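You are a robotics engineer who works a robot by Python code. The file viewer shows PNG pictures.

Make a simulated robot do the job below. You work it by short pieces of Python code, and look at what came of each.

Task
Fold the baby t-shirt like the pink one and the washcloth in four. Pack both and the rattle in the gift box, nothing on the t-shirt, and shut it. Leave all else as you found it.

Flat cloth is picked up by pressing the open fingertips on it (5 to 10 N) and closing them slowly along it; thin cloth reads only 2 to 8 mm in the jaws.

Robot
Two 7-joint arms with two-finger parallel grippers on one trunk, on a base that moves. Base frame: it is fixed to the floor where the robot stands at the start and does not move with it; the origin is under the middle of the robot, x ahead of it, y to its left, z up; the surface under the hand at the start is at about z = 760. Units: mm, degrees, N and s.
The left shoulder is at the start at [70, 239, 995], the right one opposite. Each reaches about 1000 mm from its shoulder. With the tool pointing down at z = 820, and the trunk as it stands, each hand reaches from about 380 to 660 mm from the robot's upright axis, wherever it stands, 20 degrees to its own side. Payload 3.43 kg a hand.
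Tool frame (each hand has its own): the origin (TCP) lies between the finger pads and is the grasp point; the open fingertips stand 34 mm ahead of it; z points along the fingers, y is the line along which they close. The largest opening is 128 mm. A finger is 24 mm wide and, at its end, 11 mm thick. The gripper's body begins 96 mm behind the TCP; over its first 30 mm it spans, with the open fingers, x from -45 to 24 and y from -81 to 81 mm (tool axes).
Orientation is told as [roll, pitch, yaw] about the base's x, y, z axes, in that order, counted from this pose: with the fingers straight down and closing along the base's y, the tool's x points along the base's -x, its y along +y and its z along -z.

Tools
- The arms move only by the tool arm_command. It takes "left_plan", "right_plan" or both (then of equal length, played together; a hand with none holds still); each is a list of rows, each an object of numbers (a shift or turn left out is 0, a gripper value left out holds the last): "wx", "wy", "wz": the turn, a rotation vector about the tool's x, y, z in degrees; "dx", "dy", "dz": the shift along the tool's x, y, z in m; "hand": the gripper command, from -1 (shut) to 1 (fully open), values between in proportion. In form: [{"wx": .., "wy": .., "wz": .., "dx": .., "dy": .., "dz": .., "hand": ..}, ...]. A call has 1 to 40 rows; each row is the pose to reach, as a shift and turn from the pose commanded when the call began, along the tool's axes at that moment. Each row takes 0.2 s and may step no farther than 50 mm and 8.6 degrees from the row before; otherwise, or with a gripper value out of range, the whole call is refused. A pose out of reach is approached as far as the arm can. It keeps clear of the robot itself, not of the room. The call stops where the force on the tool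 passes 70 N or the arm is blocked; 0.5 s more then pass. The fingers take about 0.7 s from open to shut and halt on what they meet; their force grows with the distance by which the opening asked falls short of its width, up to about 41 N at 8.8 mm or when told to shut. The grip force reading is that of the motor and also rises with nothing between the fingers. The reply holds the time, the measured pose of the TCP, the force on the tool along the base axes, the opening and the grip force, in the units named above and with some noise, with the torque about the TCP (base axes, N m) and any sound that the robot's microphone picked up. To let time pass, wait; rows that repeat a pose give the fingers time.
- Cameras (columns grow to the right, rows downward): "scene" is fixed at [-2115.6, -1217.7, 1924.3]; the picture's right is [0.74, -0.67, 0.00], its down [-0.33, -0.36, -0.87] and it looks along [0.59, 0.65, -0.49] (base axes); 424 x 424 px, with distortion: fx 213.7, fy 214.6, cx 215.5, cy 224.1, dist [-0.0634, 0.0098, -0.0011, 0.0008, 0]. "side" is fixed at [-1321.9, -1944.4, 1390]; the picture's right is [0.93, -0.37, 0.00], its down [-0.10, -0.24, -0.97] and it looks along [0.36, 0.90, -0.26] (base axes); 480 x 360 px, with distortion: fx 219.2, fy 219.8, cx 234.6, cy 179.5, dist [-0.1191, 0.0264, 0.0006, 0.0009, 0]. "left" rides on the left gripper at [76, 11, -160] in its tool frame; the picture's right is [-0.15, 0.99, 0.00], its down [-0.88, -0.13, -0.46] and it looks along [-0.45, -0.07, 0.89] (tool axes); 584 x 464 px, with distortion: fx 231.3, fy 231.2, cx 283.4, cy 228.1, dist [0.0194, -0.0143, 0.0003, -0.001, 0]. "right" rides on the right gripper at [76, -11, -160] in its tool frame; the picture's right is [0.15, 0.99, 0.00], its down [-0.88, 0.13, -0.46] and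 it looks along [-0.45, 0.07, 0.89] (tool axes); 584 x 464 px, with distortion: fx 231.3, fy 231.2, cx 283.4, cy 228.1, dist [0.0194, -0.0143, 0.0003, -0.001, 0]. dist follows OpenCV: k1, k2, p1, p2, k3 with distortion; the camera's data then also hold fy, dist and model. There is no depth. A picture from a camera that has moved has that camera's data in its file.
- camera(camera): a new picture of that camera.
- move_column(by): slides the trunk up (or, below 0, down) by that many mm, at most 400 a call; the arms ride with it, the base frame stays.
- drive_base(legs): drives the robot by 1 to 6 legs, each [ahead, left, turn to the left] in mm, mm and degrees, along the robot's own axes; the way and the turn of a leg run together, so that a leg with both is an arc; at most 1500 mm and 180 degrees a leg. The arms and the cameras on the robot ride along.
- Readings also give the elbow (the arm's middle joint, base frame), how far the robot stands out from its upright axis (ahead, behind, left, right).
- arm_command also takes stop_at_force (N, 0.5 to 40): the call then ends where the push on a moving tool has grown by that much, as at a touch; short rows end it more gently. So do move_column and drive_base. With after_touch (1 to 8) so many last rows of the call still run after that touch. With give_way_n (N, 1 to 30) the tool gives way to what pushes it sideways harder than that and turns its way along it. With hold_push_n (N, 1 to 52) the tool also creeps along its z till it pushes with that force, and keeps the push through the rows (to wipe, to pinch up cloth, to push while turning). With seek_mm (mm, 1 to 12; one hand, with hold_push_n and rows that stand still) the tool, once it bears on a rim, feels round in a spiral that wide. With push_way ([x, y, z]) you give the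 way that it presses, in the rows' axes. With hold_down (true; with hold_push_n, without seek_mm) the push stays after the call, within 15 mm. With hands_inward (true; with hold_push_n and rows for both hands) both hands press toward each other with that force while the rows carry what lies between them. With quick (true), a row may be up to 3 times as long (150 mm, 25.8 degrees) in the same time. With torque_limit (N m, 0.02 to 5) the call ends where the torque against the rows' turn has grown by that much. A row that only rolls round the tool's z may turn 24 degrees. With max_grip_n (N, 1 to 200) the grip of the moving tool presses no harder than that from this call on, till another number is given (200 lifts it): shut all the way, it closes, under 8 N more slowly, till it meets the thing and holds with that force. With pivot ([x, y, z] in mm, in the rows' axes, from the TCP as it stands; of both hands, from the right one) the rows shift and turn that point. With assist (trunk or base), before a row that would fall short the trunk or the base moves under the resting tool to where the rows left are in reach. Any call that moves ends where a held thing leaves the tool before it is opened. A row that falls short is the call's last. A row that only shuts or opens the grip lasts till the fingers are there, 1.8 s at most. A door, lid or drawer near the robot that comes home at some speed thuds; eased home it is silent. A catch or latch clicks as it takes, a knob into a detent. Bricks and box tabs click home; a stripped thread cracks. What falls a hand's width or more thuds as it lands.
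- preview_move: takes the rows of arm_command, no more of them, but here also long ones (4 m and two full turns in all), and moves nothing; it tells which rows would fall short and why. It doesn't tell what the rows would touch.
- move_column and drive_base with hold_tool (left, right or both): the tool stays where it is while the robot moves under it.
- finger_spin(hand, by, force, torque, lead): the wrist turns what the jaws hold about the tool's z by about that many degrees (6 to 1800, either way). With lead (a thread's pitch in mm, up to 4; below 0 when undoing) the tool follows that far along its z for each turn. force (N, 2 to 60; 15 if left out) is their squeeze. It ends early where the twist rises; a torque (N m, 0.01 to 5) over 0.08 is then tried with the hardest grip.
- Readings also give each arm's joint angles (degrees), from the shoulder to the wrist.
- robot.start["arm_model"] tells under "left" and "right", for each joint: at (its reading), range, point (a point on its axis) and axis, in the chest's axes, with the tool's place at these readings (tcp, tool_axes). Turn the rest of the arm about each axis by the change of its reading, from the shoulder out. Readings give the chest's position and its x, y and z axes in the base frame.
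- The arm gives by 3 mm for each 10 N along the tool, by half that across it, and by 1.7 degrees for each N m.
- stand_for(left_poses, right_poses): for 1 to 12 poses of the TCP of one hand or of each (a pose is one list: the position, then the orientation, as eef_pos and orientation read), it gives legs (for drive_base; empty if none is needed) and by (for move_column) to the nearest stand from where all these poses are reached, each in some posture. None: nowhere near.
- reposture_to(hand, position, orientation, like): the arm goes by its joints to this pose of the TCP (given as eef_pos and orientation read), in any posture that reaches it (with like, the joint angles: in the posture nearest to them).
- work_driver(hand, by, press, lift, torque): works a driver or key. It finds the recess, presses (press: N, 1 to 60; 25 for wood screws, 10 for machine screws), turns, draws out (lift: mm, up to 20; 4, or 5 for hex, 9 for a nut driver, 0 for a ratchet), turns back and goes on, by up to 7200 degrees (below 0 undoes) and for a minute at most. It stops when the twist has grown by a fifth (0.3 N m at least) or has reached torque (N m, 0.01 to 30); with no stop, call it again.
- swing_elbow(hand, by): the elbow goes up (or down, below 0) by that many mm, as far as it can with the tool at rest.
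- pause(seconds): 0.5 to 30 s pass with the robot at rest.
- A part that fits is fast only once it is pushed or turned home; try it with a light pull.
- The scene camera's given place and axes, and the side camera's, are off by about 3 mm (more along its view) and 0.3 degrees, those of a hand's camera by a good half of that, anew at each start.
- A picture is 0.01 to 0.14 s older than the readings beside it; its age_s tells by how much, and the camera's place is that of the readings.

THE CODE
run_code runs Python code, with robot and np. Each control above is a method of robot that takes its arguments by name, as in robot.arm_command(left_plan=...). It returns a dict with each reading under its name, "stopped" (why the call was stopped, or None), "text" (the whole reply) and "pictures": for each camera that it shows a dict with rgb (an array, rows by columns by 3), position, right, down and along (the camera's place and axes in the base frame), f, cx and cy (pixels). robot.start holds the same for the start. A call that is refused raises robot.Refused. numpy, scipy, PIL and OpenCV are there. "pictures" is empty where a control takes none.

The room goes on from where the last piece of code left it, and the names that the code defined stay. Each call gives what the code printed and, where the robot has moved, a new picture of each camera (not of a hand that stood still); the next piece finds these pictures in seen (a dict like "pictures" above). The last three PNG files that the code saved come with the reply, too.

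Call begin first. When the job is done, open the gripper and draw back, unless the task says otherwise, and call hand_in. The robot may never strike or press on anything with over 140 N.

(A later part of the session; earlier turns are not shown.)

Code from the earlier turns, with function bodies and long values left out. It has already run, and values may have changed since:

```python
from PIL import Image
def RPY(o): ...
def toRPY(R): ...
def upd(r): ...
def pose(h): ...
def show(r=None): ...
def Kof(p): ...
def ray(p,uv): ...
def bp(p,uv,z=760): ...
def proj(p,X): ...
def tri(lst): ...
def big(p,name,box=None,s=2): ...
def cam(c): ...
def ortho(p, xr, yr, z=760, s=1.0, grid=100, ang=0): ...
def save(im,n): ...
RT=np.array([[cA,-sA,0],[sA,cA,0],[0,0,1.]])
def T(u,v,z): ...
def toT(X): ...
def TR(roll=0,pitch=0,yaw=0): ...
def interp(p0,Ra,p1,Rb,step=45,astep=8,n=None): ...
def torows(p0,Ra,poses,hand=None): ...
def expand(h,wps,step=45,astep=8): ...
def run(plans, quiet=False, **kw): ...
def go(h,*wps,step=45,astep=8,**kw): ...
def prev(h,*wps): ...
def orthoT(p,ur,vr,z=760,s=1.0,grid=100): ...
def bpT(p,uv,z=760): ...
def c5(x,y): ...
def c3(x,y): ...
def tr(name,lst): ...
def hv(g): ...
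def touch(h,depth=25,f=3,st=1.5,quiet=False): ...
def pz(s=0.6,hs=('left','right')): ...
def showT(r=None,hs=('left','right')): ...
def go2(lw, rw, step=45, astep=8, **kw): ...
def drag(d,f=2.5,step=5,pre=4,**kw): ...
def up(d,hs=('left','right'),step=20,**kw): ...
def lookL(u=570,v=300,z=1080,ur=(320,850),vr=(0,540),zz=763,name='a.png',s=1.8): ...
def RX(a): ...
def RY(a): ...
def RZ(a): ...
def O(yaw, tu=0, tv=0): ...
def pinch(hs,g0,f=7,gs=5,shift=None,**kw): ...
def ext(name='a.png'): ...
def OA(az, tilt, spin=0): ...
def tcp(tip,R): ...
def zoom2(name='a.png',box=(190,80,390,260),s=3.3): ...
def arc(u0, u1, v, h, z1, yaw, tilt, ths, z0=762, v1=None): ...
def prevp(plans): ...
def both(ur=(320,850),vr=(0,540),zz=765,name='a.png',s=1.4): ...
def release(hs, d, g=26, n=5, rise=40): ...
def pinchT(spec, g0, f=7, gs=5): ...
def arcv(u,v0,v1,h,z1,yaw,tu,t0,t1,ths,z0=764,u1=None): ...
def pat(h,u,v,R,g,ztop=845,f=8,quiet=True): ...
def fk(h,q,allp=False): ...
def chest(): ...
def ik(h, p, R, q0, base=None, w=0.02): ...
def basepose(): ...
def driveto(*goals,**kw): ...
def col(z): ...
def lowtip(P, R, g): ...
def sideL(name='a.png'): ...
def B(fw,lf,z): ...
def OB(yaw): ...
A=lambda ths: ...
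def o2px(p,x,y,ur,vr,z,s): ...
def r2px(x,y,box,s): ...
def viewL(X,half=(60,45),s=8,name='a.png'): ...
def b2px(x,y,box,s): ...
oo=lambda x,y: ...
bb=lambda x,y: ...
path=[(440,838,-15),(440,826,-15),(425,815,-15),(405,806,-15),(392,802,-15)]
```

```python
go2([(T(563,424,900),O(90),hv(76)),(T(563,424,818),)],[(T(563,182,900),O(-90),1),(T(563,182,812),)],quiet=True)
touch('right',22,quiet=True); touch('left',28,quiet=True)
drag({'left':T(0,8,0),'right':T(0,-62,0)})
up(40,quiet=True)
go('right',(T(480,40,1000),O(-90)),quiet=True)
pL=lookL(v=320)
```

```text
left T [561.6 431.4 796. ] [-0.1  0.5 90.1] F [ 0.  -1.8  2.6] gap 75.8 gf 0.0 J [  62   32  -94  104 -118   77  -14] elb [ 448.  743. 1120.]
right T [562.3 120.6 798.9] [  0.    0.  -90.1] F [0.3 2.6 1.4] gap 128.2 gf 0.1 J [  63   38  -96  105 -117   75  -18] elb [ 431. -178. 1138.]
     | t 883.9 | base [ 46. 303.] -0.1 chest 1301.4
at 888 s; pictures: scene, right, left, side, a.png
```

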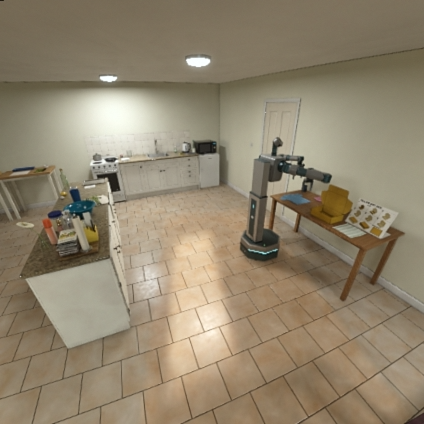

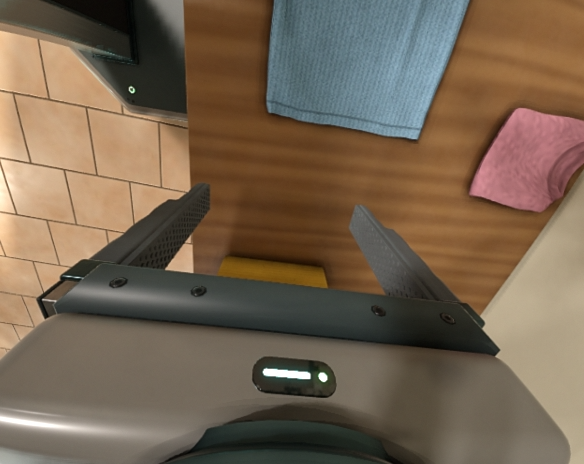

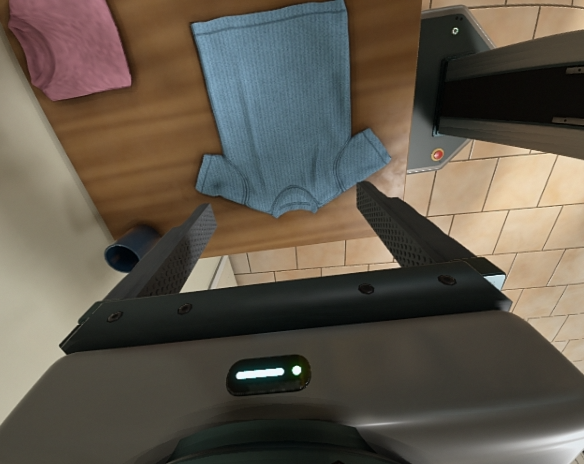

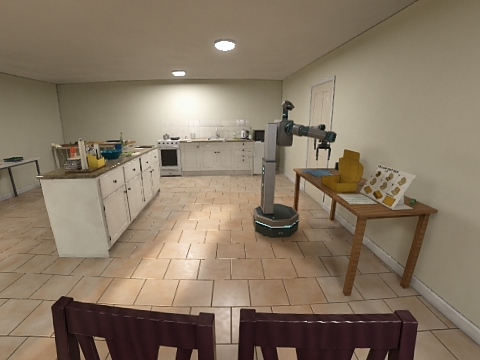

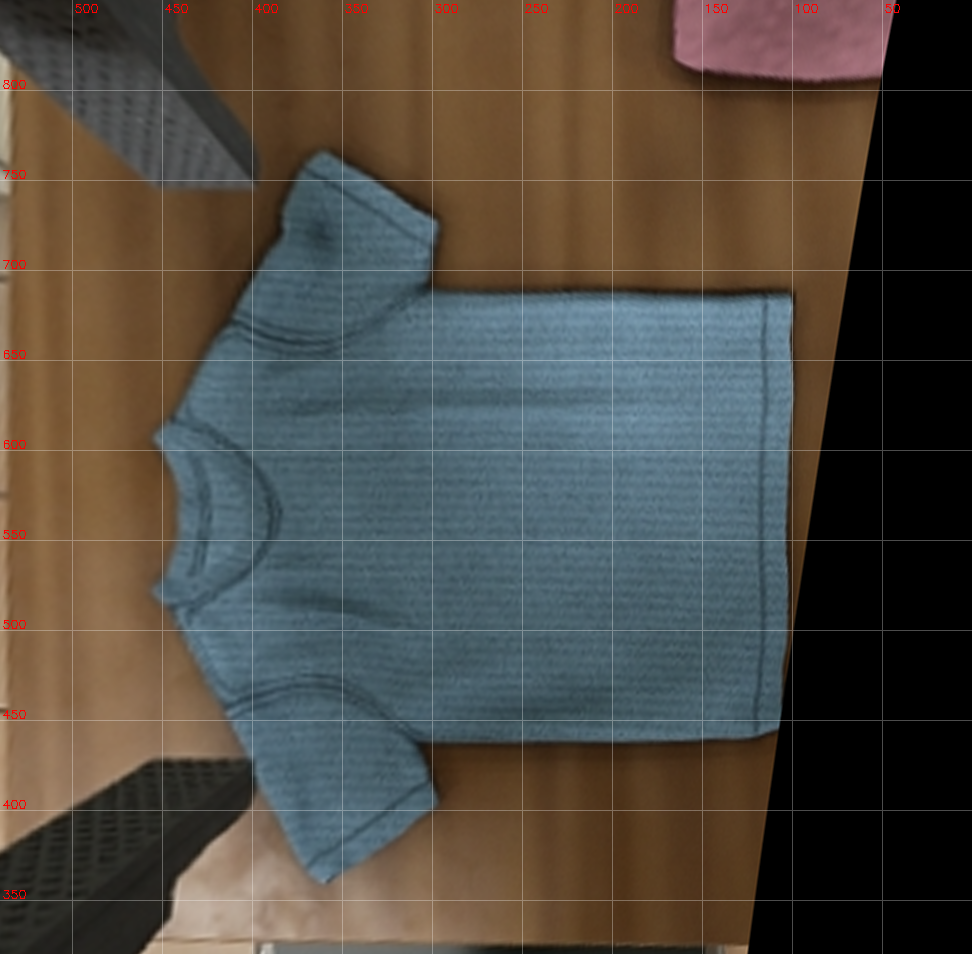

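```python
for v,uf,un in ((125,671,455),(290,672,454)):
    go('left',(T(uf,max(v,200),900),O(180),-1),(T(uf,v,815),O(180)),quiet=True)
    go('right',(T(un,v,900),O(0),-1),(T(un,v,815),O(0)),quiet=True)
    touch('right',24,quiet=True,st=2.5); touch('left',24,quiet=True,st=2.5)
    drag({'left':T(9,0,0),'right':T(-11,0,0)},step=3,f=2)
    up(60,quiet=True)
go('left',(T(660,450,950),O(150)),quiet=True)
go('right',(T(500,150,900),OA(0,10),1),(T(560,100,0)+RT@RZ(55)@np.array([10,0,850]),OA(55,52)),step=30,astep=6)
p=cam('right')
Image.fromarray(p['rgb'][20:250,60:520]).rotate(180).resize((1380,690),Image.LANCZOS).save('b.png')
go('right',(T(520,100,920),OA(20,25)),(T(480,40,1000),O(-60)),quiet=True)
pL=lookL(v=320)
```

```text
left T [679.3 123.6 796.7] [   0.2   -0.1 -179.9] F [-1.2  1.   0.7] gap 0.3 gf 29.5 J [  64  -17  -88   38 -113   76   57] elb [ 474.  383. 1128.]
right T [444.3 125.4 796.9] [0.1 0.1 0.1] F [1.6 0.2 2.9] gap 0.0 gf 29.3 J [  64   41 -107  124 -126   75  -89] elb [ 420. -193. 1142.]
     | t 902.6 | base [ 46. 303.] -0.1 chest 1299.9 
left T [679.4 291.1 797.2] [   0.3   -0.1 -179.8] F [-1.2 -0.3  1.2] gap 0.3 gf 29.2 J [  64    8  -88   70 -114   79   63] elb [ 498.  573. 1111.]
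right T [443.3 290.6 795.7] [ 0.  -0.3  0.1] F [ 2.  -0.   2.5] gap 0.0 gf 29.2 J [  63   18 -105  114 -124   81  -78] elb [ 482.  -37. 1104.]
     | t 914.9 | base [ 46. 303.] -0.1 chest 1300.4 
right T [566.5 107.9 850.7] [  0.2 -52.   54.8] F [-0.3 -0.4 -0.2] gap 127.8 gf 0.0 J [  57   61 -102  116 -160   14 -139] elb [ 307. -297. 1166.]
     | t 922.9 | base [ 46. 303.] -0.1 chest 1299.9
at 930 s; pictures: scene, right, side, b.png, a.png
```

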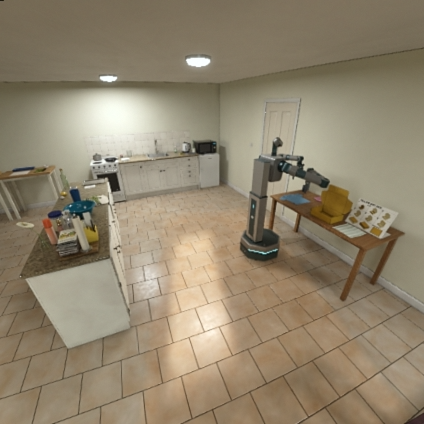

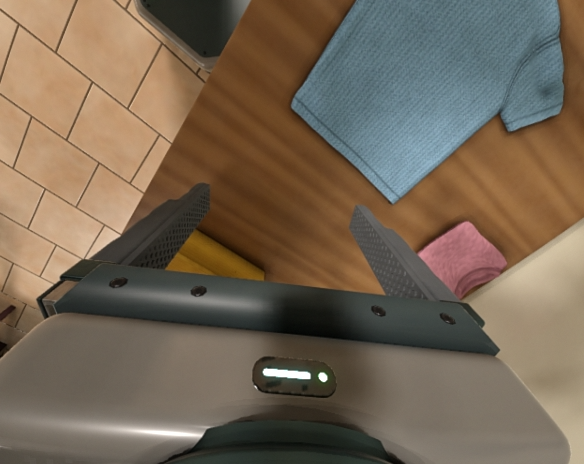

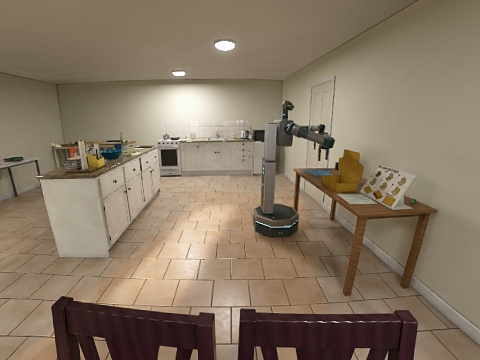

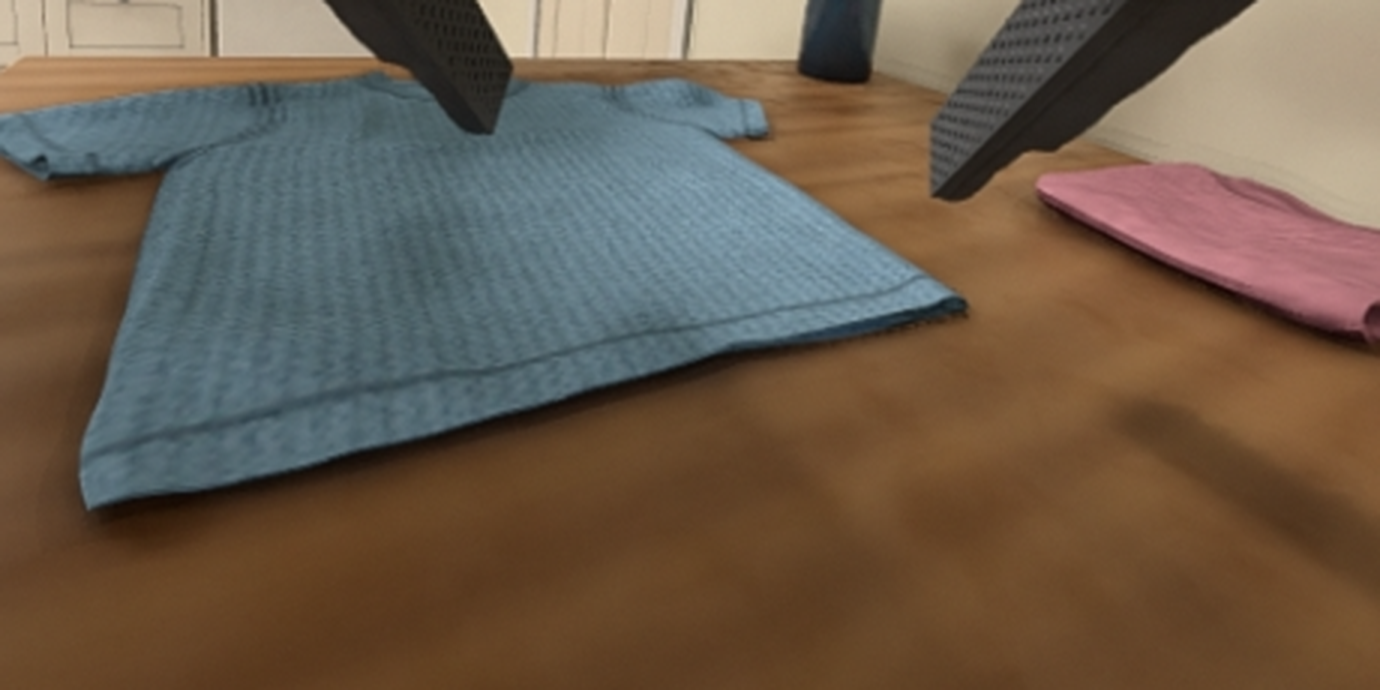

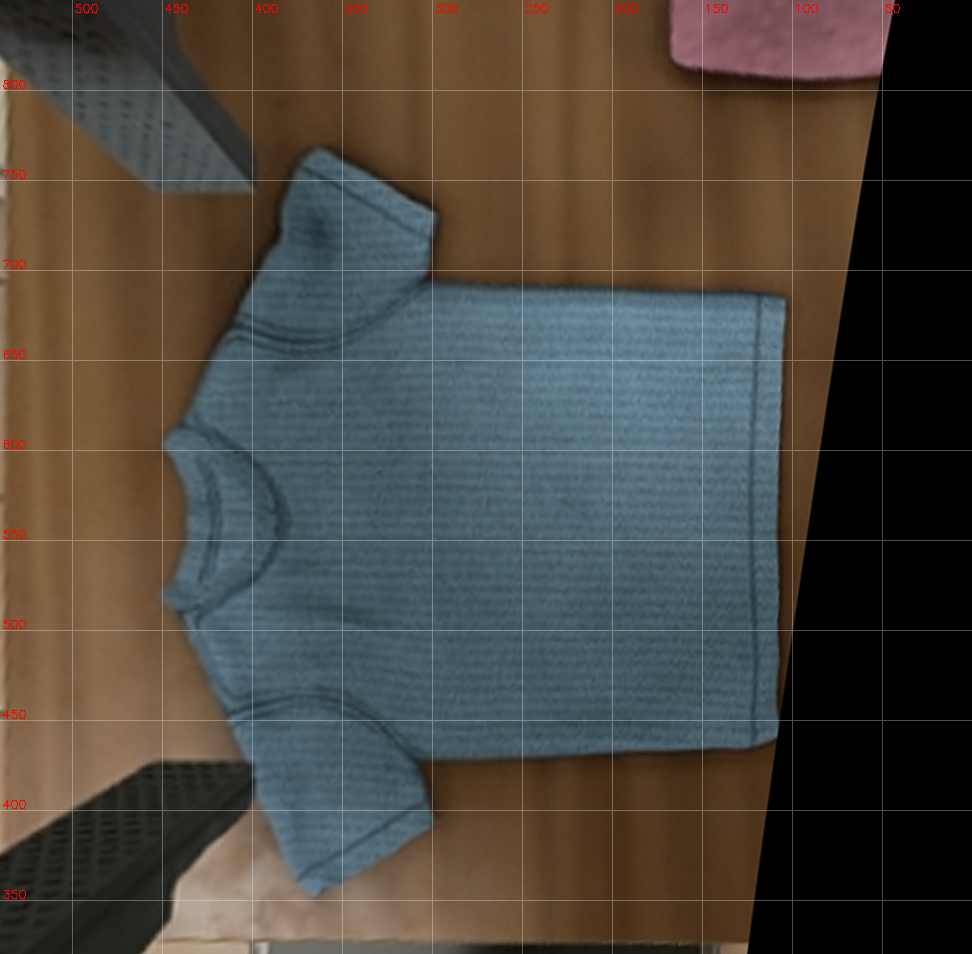

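```python
go('right',(T(440,-40,930),OA(20,25)),(T(450,-10,850),OA(55,45)),step=30,astep=6)
go('left',(T(470,250,930),O(90),hv(34)),(T(443,135,860),O(90)),(T(443,135,815),O(90)))
touch('left',24,quiet=True)
pinch(['left'],34,shift={'left':T(14,0,0)})
go('left',(T(465,150,830),None,-1),(T(480,185,885),None,-1),step=10)
def viewR(X,half=(60,45),s=8,name='a.png'):
    p=cam('right');c=proj(p,X)[0].round().astype(int)
    x0,y0=max(0,c[0]-half[0]),max(0,c[1]-half[1])
    im=p['rgb'][y0:c[1]+half[1],x0:c[0]+half[0]]
    Image.fromarray(im).rotate(180).resize((im.shape[1]*s,im.shape[0]*s),Image.LANCZOS).save(name);return p
viewR(T(520,150,800),(110,70),6)
```

```text
right T [456.8  -5.5 958. ] [  4.6 -13.9 -15.6] F [-0.5  0.  -0.3] gap 127.8 gf 0.0 J [  59   68  -79  144 -125   84  -89] elb [ 276. -325. 1207.]
     | t 932.2 | base [ 46. 303.] -0.1 chest 1300.1 ['right hand out of reach, approached as far as the arm can: row 9 (row 9: joint 4 at its end (1 is at the shoulder); short by 8.0 mm and 6.0 degrees)']
left T [444.3 133.8 814.7] [ 0.  -0.3 89.9] F [-0.3 -0.1  0.1] gap 34.1 gf 0.0 J [  63   -6 -101   94 -117   84   13] elb [ 491.  467. 1106.]
     | t 935.5 | base [ 46. 303.] -0.1 chest 1299.1 
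left T [457.5 135.5 797.3] [-0.1 -0.4 89.7] F [-1.7  1.1  7.8] gap 2.5 gf 41.2 J [  62   -6 -102   90 -118   82   10] elb [ 485.  465. 1098.]
     | t 942.6 | base [ 46. 303.] -0.1 chest 1300.6 
left T [481.1 184.9 882.2] [-0.1 -0.3 89.9] F [-0.7  0.5 -0.2] gap 2.5 gf 40.6 J [  70    2  -97  102 -112   87   12] elb [ 517.  524. 1152.]
     | t 946.1 | base [ 46. 303.] -0.1 chest 1299.1
at 946 s; pictures: scene, right, left, side, a.png
```

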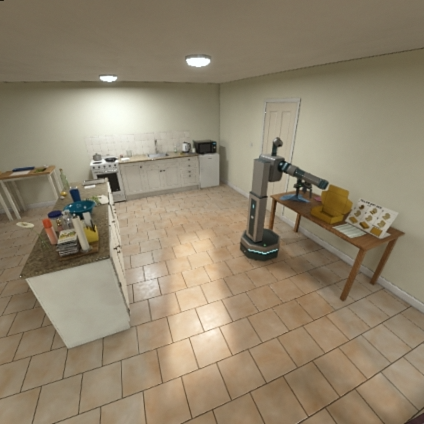

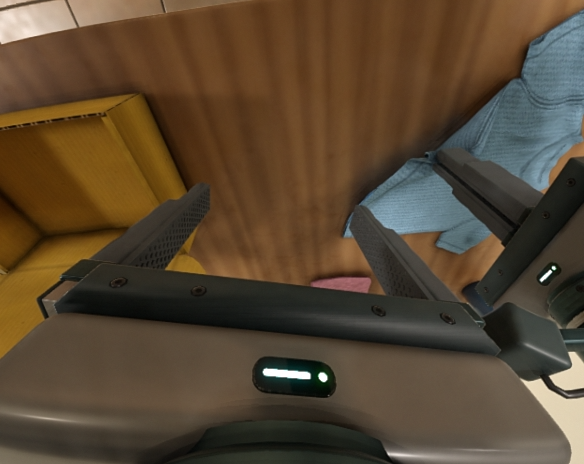

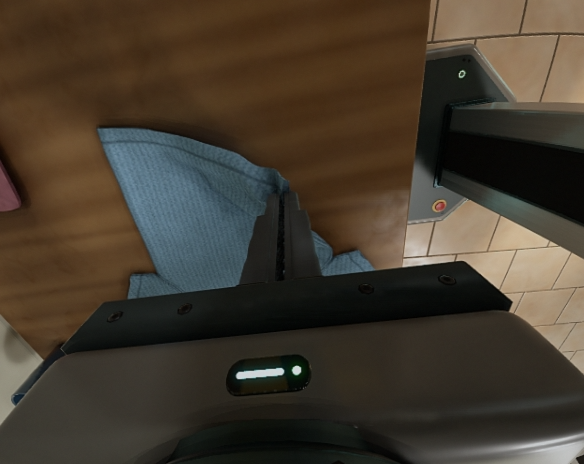

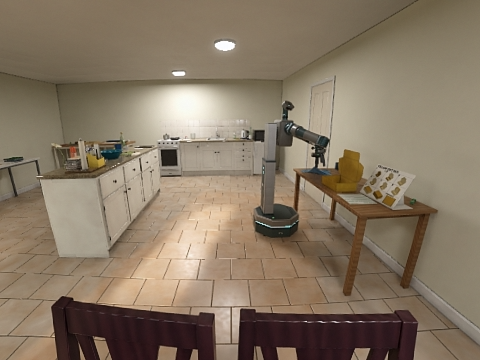

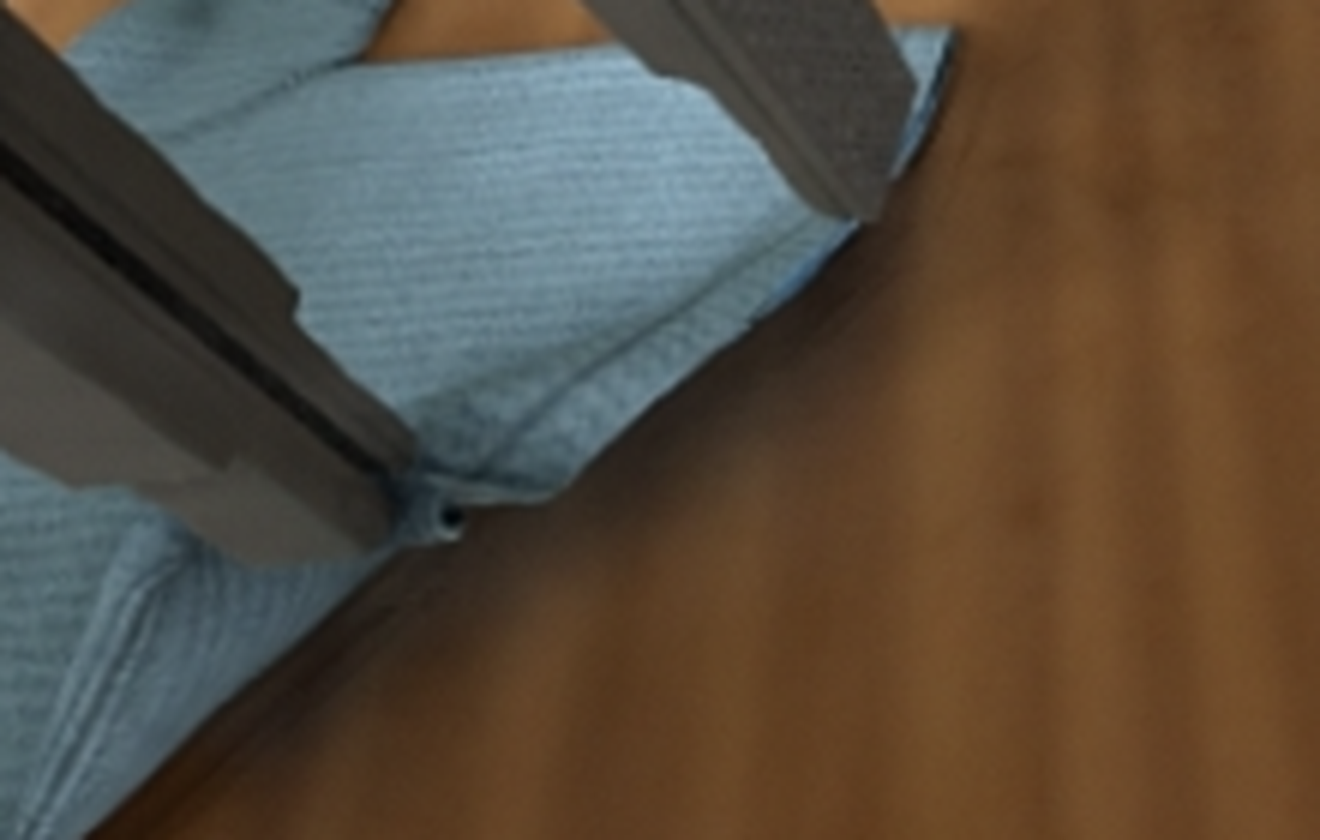

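```python
w=[(T(520,0,900),OA(10,25)),(T(540,40,835),OA(55,52))]
r=prev('right',*w)
go('right',*w,step=30,astep=6)
viewR(T(520,150,800),(110,70),6)
```

```text
every row is in reach
right T [541.1  41.  836.6] [  0.2 -52.2  54.9] F [ 0.7 -0.6  0.4] gap 127.8 gf 0.0 J [  55   68 -102  113 -147    5 -156] elb [ 263. -323. 1187.]
     | t 950.1 | base [ 46. 303.] -0.1 chest 1299.1
at 950 s; pictures: scene, right, side, a.png
```

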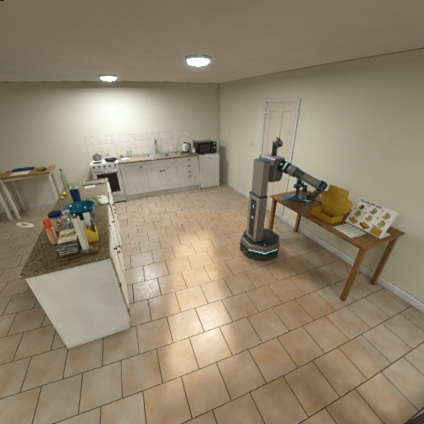

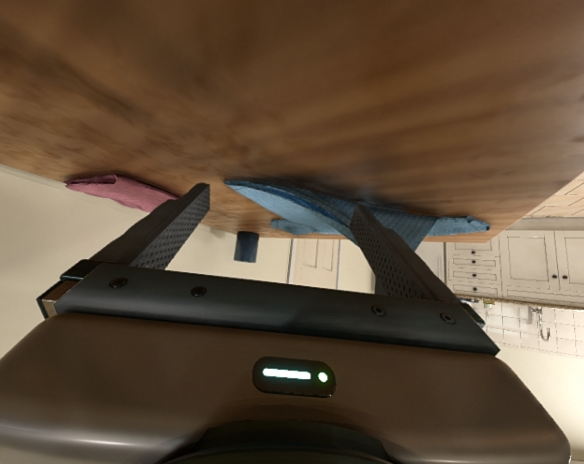

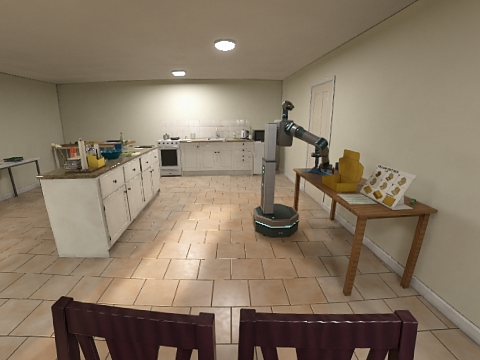

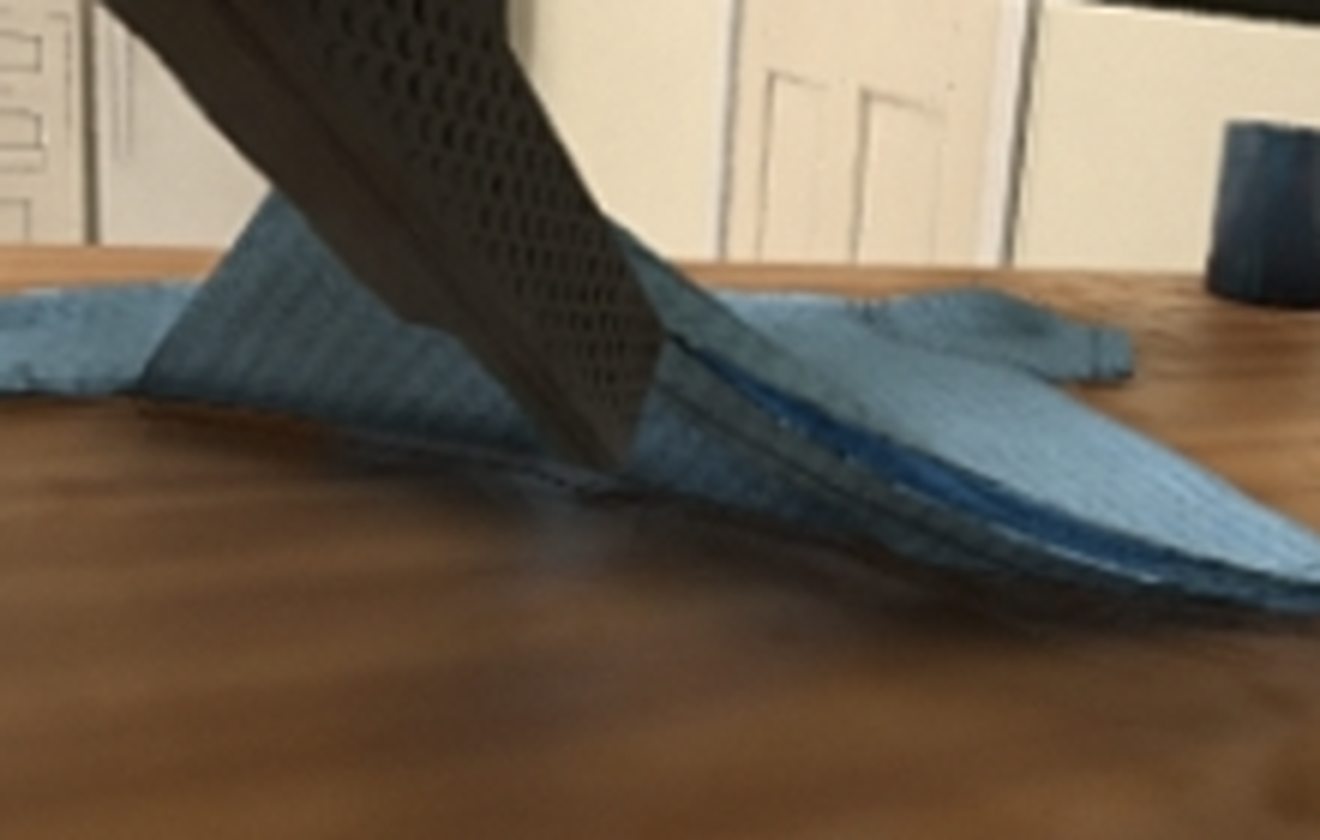

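```python
import inspect
showT()
go('left',(T(468,155,850),O(90),-1),(T(455,133,815),O(90),-1),(T(452,130,800),O(90),-1),step=12)
p,R=pose('left')
go('left',(p,R,hv(10)),(p,R,hv(20)),(p,R,hv(24)),(p+[0,0,10],R),(p+[0,0,25],R),(p+[0,0,60],R))
go('right',(T(520,0,900),OA(10,25)),(T(480,-20,1000),O(-60)))
p=lookL()
```

```text
left T [481.1 184.9 882. ] [-0.1 -0.3 89.9] F [ 0.4  0.2 -0.4] gap 2.5 gf 40.8 J [  70    2  -97  102 -112   87   12] elb [ 517.  524. 1152.]
right T [541.1  41.  836.6] [  0.2 -52.2  54.9] F [ 0.7 -0.6  0.4] gap 127.8 gf 0.0 J [  55   68 -102  113 -147    5 -156] elb [ 263. -323. 1187.]
     | t 950.1 | base [ 46. 303.] -0.1 chest 1299.1 
left T [450.2 130.3 799.8] [ 0.2  0.  90. ] F [ 0.1 -0.1  0.2] gap 2.5 gf 41.6 J [  62   -6 -102   90 -118   82   12] elb [ 489.  463. 1097.]
     | t 952.5 | base [ 46. 303.] -0.1 chest 1299.2 
left T [450.6 129.7 858.6] [ 0.2 -0.1 90. ] F [-0.2  0.2  0.1] gap 24.1 gf 0.0 J [  67   -6  -98   96 -114   87   14] elb [ 500.  464. 1130.]
     | t 954.6 | base [ 46. 303.] -0.1 chest 1299.1 
right T [478.2 -10.1 933.4] [ -2.8 -16.7 -28.7] F [ 4.3 -0.1 -4.6] gap 127.8 gf 0.1 J [  55   59  -77  140 -130   99  -75] elb [ 320. -291. 1166.]
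    stopped in row 15 (left hand): the force on the tool passed its limit at 72 N (the readings are from after the | t 957.9 | base [ 46. 303.] -0.1 chest 1298.6 ['stops so far: 1, the hardest at 72 N']
at 960 s; hardest force stop 72 N; pictures: scene, right, left, side, a.png
```

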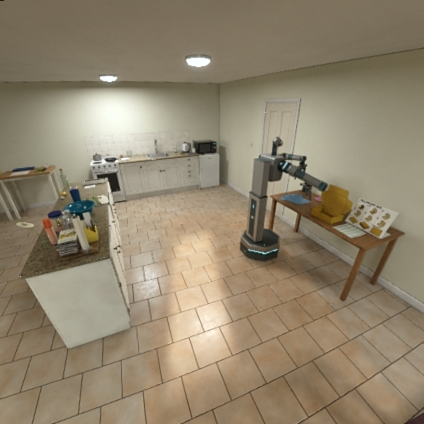

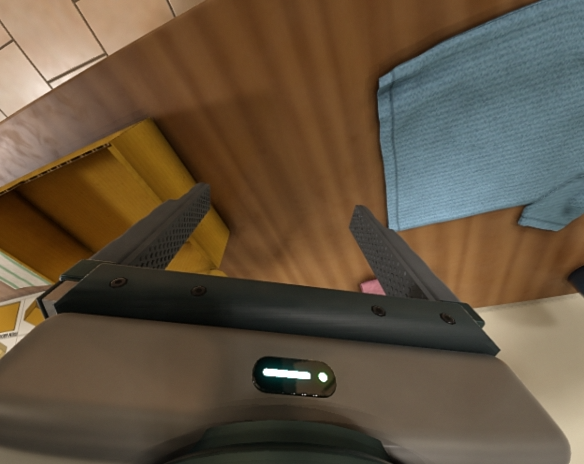

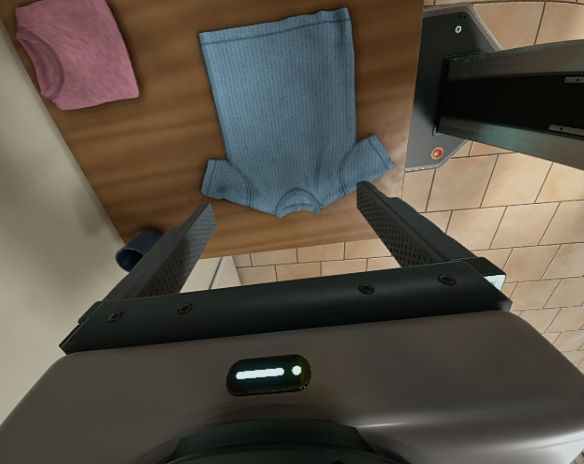

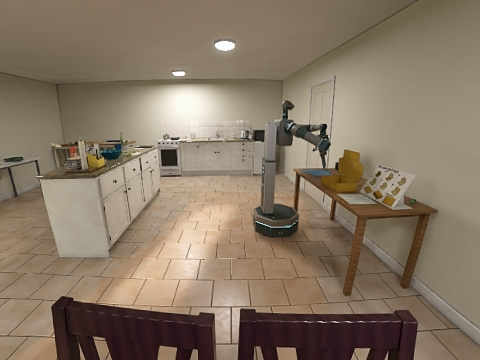

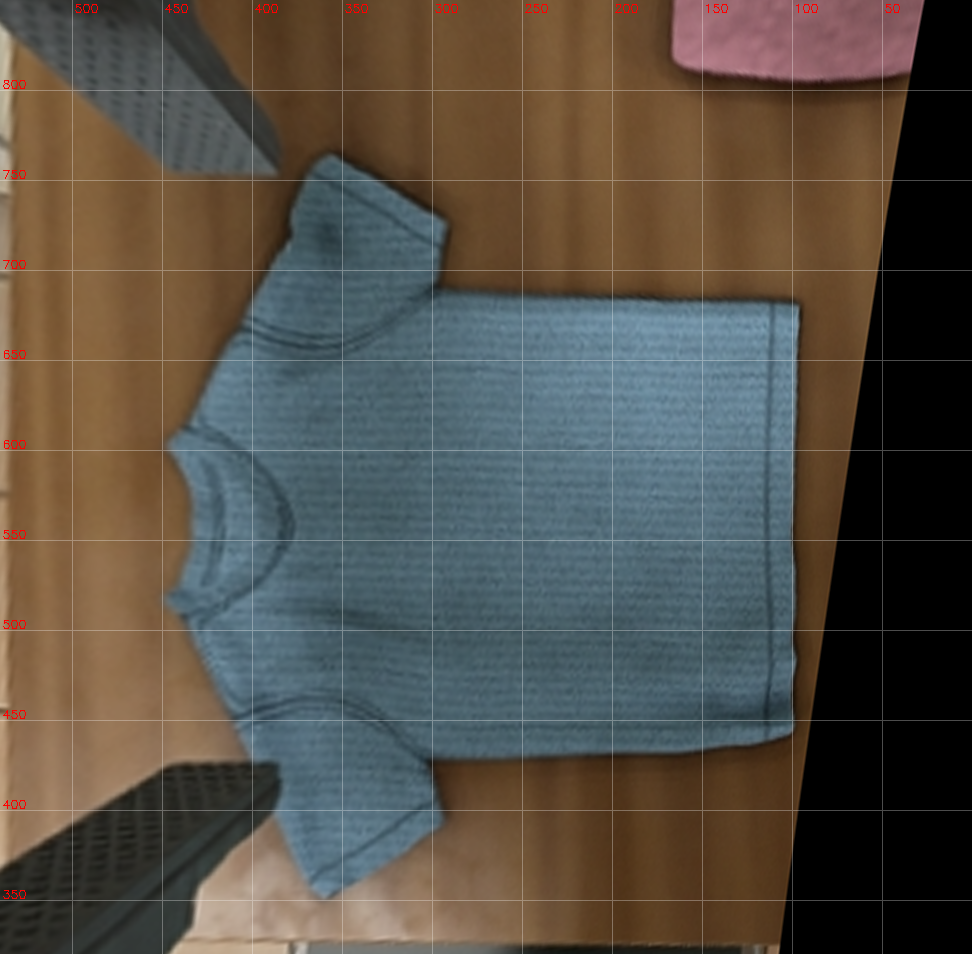

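```python
showT()
go('left',(T(700,360,980),O(90),hv(32)),(T(752,352,850),O(90),hv(32)))
go('right',(T(500,0,940),O(-60),hv(32)),(T(600,60,920),O(-90),hv(32)),(T(675,116,850),O(-90),hv(32)))
both(zz=764)
```

```text
left T [ 571.8  288.1 1089.6] [-0.2 -2.6 90. ] F [-0.3 -0.2  0. ] gap 128.0 gf 0.1 J [ 88  14 -84 105 -91  99   1] elb [ 539.  616. 1290.]
right T [475.4 -11.  931.1] [ -0.2 -14.2 -28.7] F [-0.1 -0.   0.7] gap 127.8 gf 0.2 J [  54   62  -76  139 -129   94  -77] elb [ 307. -297. 1175.]
     | t 960.0 | base [ 46. 303.] -0.1 chest 1304.8 ['stops so far: 1, the hardest at 72 N']
left T [753.3 352.  851.3] [-0.2 -0.2 90. ] F [ 0.1 -0.3 -0.9] gap 32.1 gf 0.0 J [  71   11  -90   61 -105   78  -38] elb [ 520.  590. 1168.]
     | t 962.4 | base [ 46. 303.] -0.1 chest 1304.8 ['stops so far: 1, the hardest at 72 N']
right T [675.5 116.3 850.7] [ -0.1   0.  -90. ] F [ 0.3  1.1 -1.3] gap 32.1 gf 0.1 J [  57   31  -70   88 -118   90  -38] elb [ 440. -131. 1102.]
     | t 965.4 | base [ 46. 303.] -0.1 chest 1304.3 ['stops so far: 1, the hardest at 72 N']
at 965 s; pictures: scene, right, left, side, a.png
```

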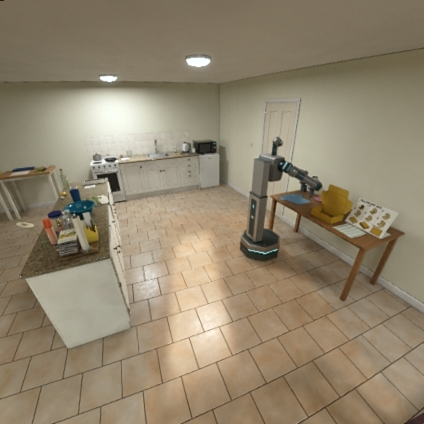

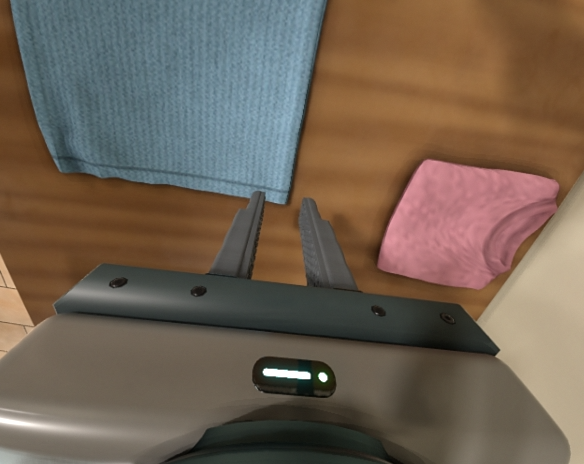

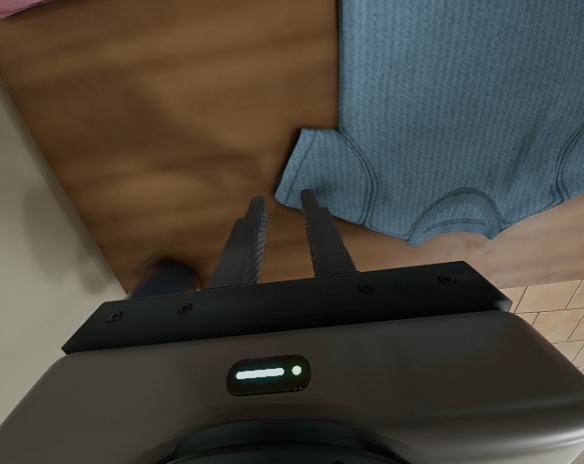

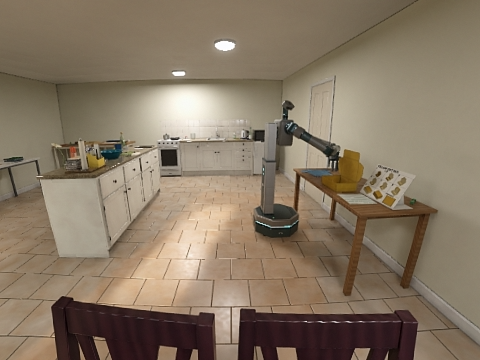

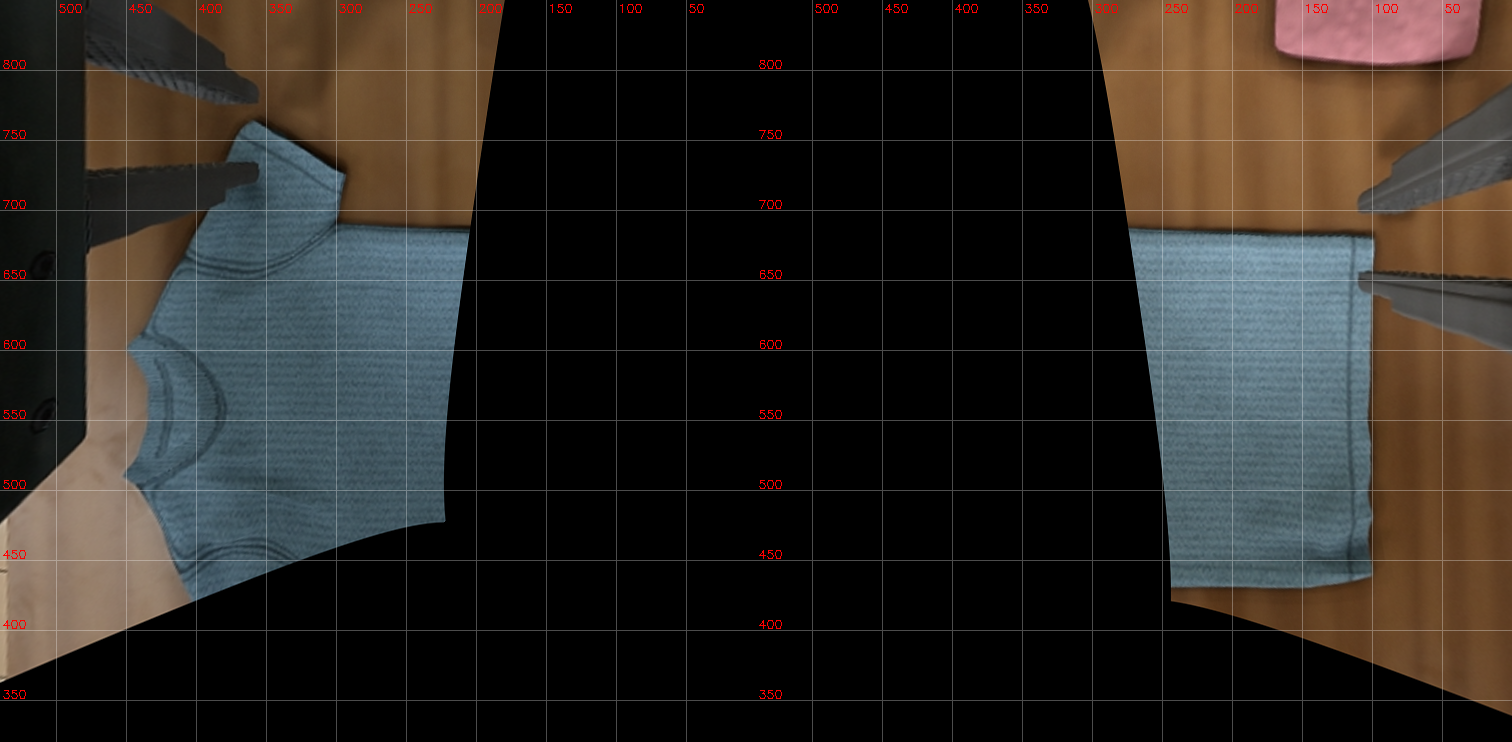

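```python
run({'left':expand('left',[(T(753,350,805),O(90))],20),'right':expand('right',[(T(675,116,805),O(-90))],20)},quiet=True)
touch('left',16);touch('right',16)
pinch(['left','right'],32,shift={'left':T(-14,0,0),'right':T(-14,0,0)})
up(12,step=6)
zoom2()
```

```text
left T [752.3 350.8 796.3] [ 0.3  0.1 89.9] F [-0.5  0.4  2.2] gap 31.9 gf 0.0 J [  68    8  -91   54 -106   73  -42] elb [ 514.  570. 1138.]
    stopped in row 9 (left hand): the force on the tool changed by as much as was asked; the commanded pose now li | t 968.7 | base [ 46. 303.] -0.1 chest 1304.2 ['stops so far: 1, the hardest at 72 N']
right T [676.1 116.1 795.6] [ -0.1  -0.  -89.9] F [0.2 0.1 1.9] gap 32.1 gf 0.1 J [  54   29  -72   82 -121   85  -41] elb [ 433. -119. 1084.]
    stopped in row 9 (right hand): the force on the tool changed by as much as was asked; the commanded pose now l | t 971.0 | base [ 46. 303.] -0.1 chest 1304.2 ['stops so far: 1, the hardest at 72 N']
left T [738.7 350.4 795.8] [ 0.1  0.3 90. ] F [1.4 1.1 6.8] gap 2.9 gf 40.9 J [  67   10  -92   58 -106   73  -39] elb [ 512.  580. 1140.]
right T [664.7 116.3 797.1] [  0.5   0.1 -90. ] F [1.2 0.4 8.4] gap 2.7 gf 41.0 J [  53   30  -72   86 -122   85  -39] elb [ 428. -130. 1080.]
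     | t 974.5 | base [ 46. 303.] -0.1 chest 1304.4 ['stops so far: 1, the hardest at 72 N']
left T [738.3 350.4 804.2] [ 0.4  0.2 90.1] F [-0.3 -0.6  0.2] gap 2.9 gf 41.1 J [  68   10  -92   60 -106   74  -38] elb [ 509.  585. 1144.]
right T [662.9 115.2 805.2] [  0.1  -0.1 -89.9] F [ 0.5 -0.4  0.7] gap 2.7 gf 41.1 J [  53   30  -72   87 -121   86  -38] elb [ 427. -125. 1083.]
     | t 975.9 | base [ 46. 303.] -0.1 chest 1303.9 ['stops so far: 1, the hardest at 72 N']
at 976 s; pictures: scene, right, left, side, a.png
```

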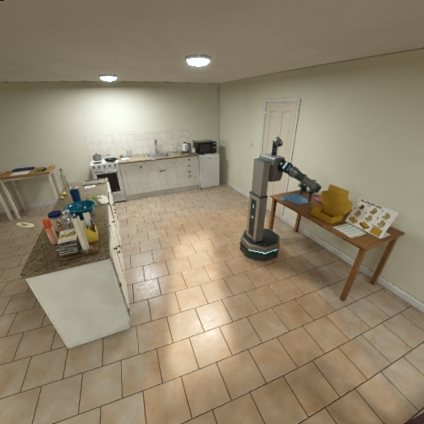

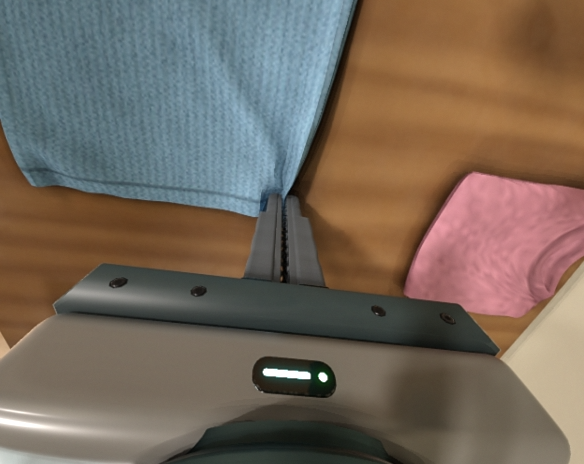

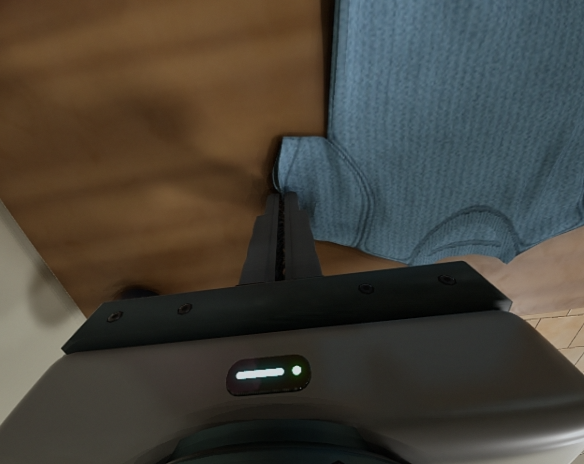

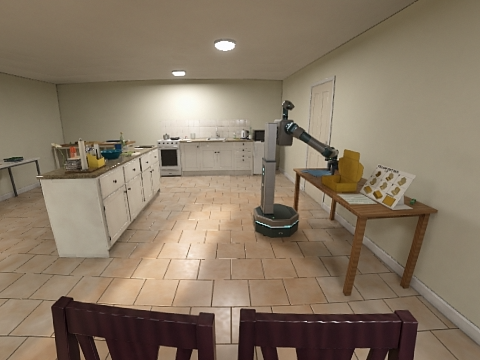

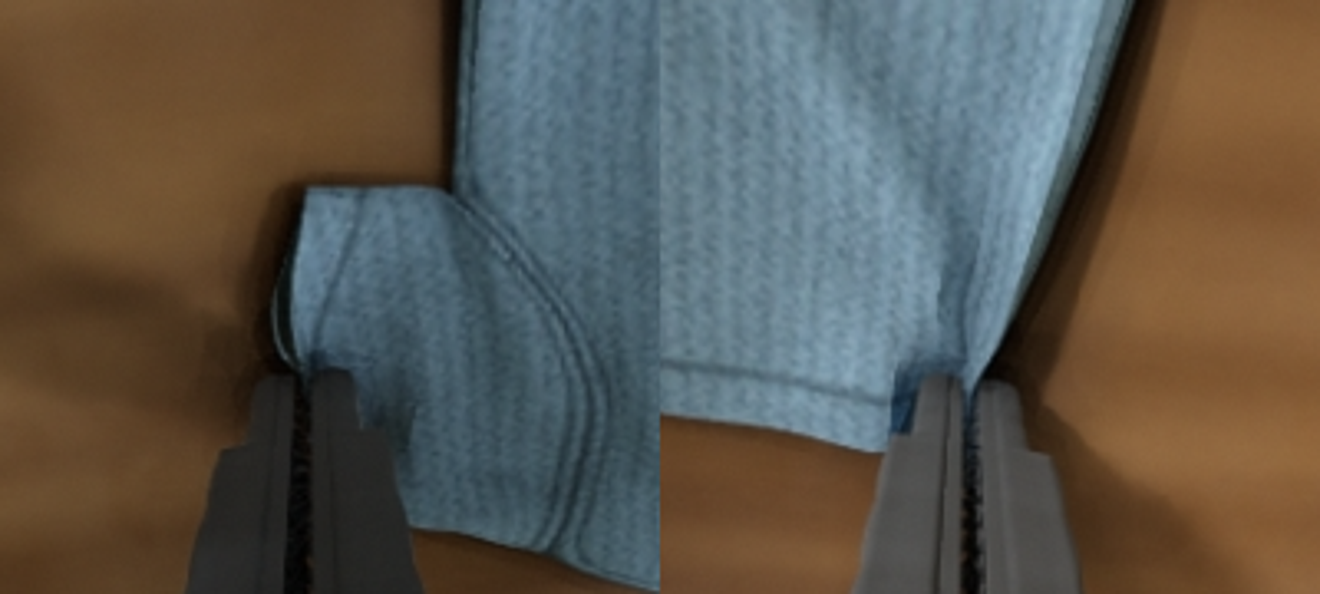

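```python
ths=np.arange(6,181,6)
L=arc(738,525,350,91,778,90,30,ths,z0=768)
Rr=arc(663,597,115.5,38,775,-90,30,ths,z0=768)
run({'left':L,'right':Rr})
both(zz=768)
```

```text
left T [507.  350.5 807. ] [-30.3   0.   89.8] F [-0.2  0.4  0.7] gap 2.9 gf 40.9 J [  58   22 -109  121 -160   91   19] elb [ 459.  675. 1079.]
right T [578.  117.5 805.4] [ 29.9  -0.1 -90. ] F [ 0.5 -0.4 -0.2] gap 2.2 gf 41.1 J [  39   41  -77  118 -162   80  -14] elb [ 335. -196. 1046.]
     | t 982.5 | base [ 46. 303.] -0.1 chest 1305.8 ['stops so far: 1, the hardest at 72 N']
at 983 s; pictures: scene, right, left, side, a.png
```

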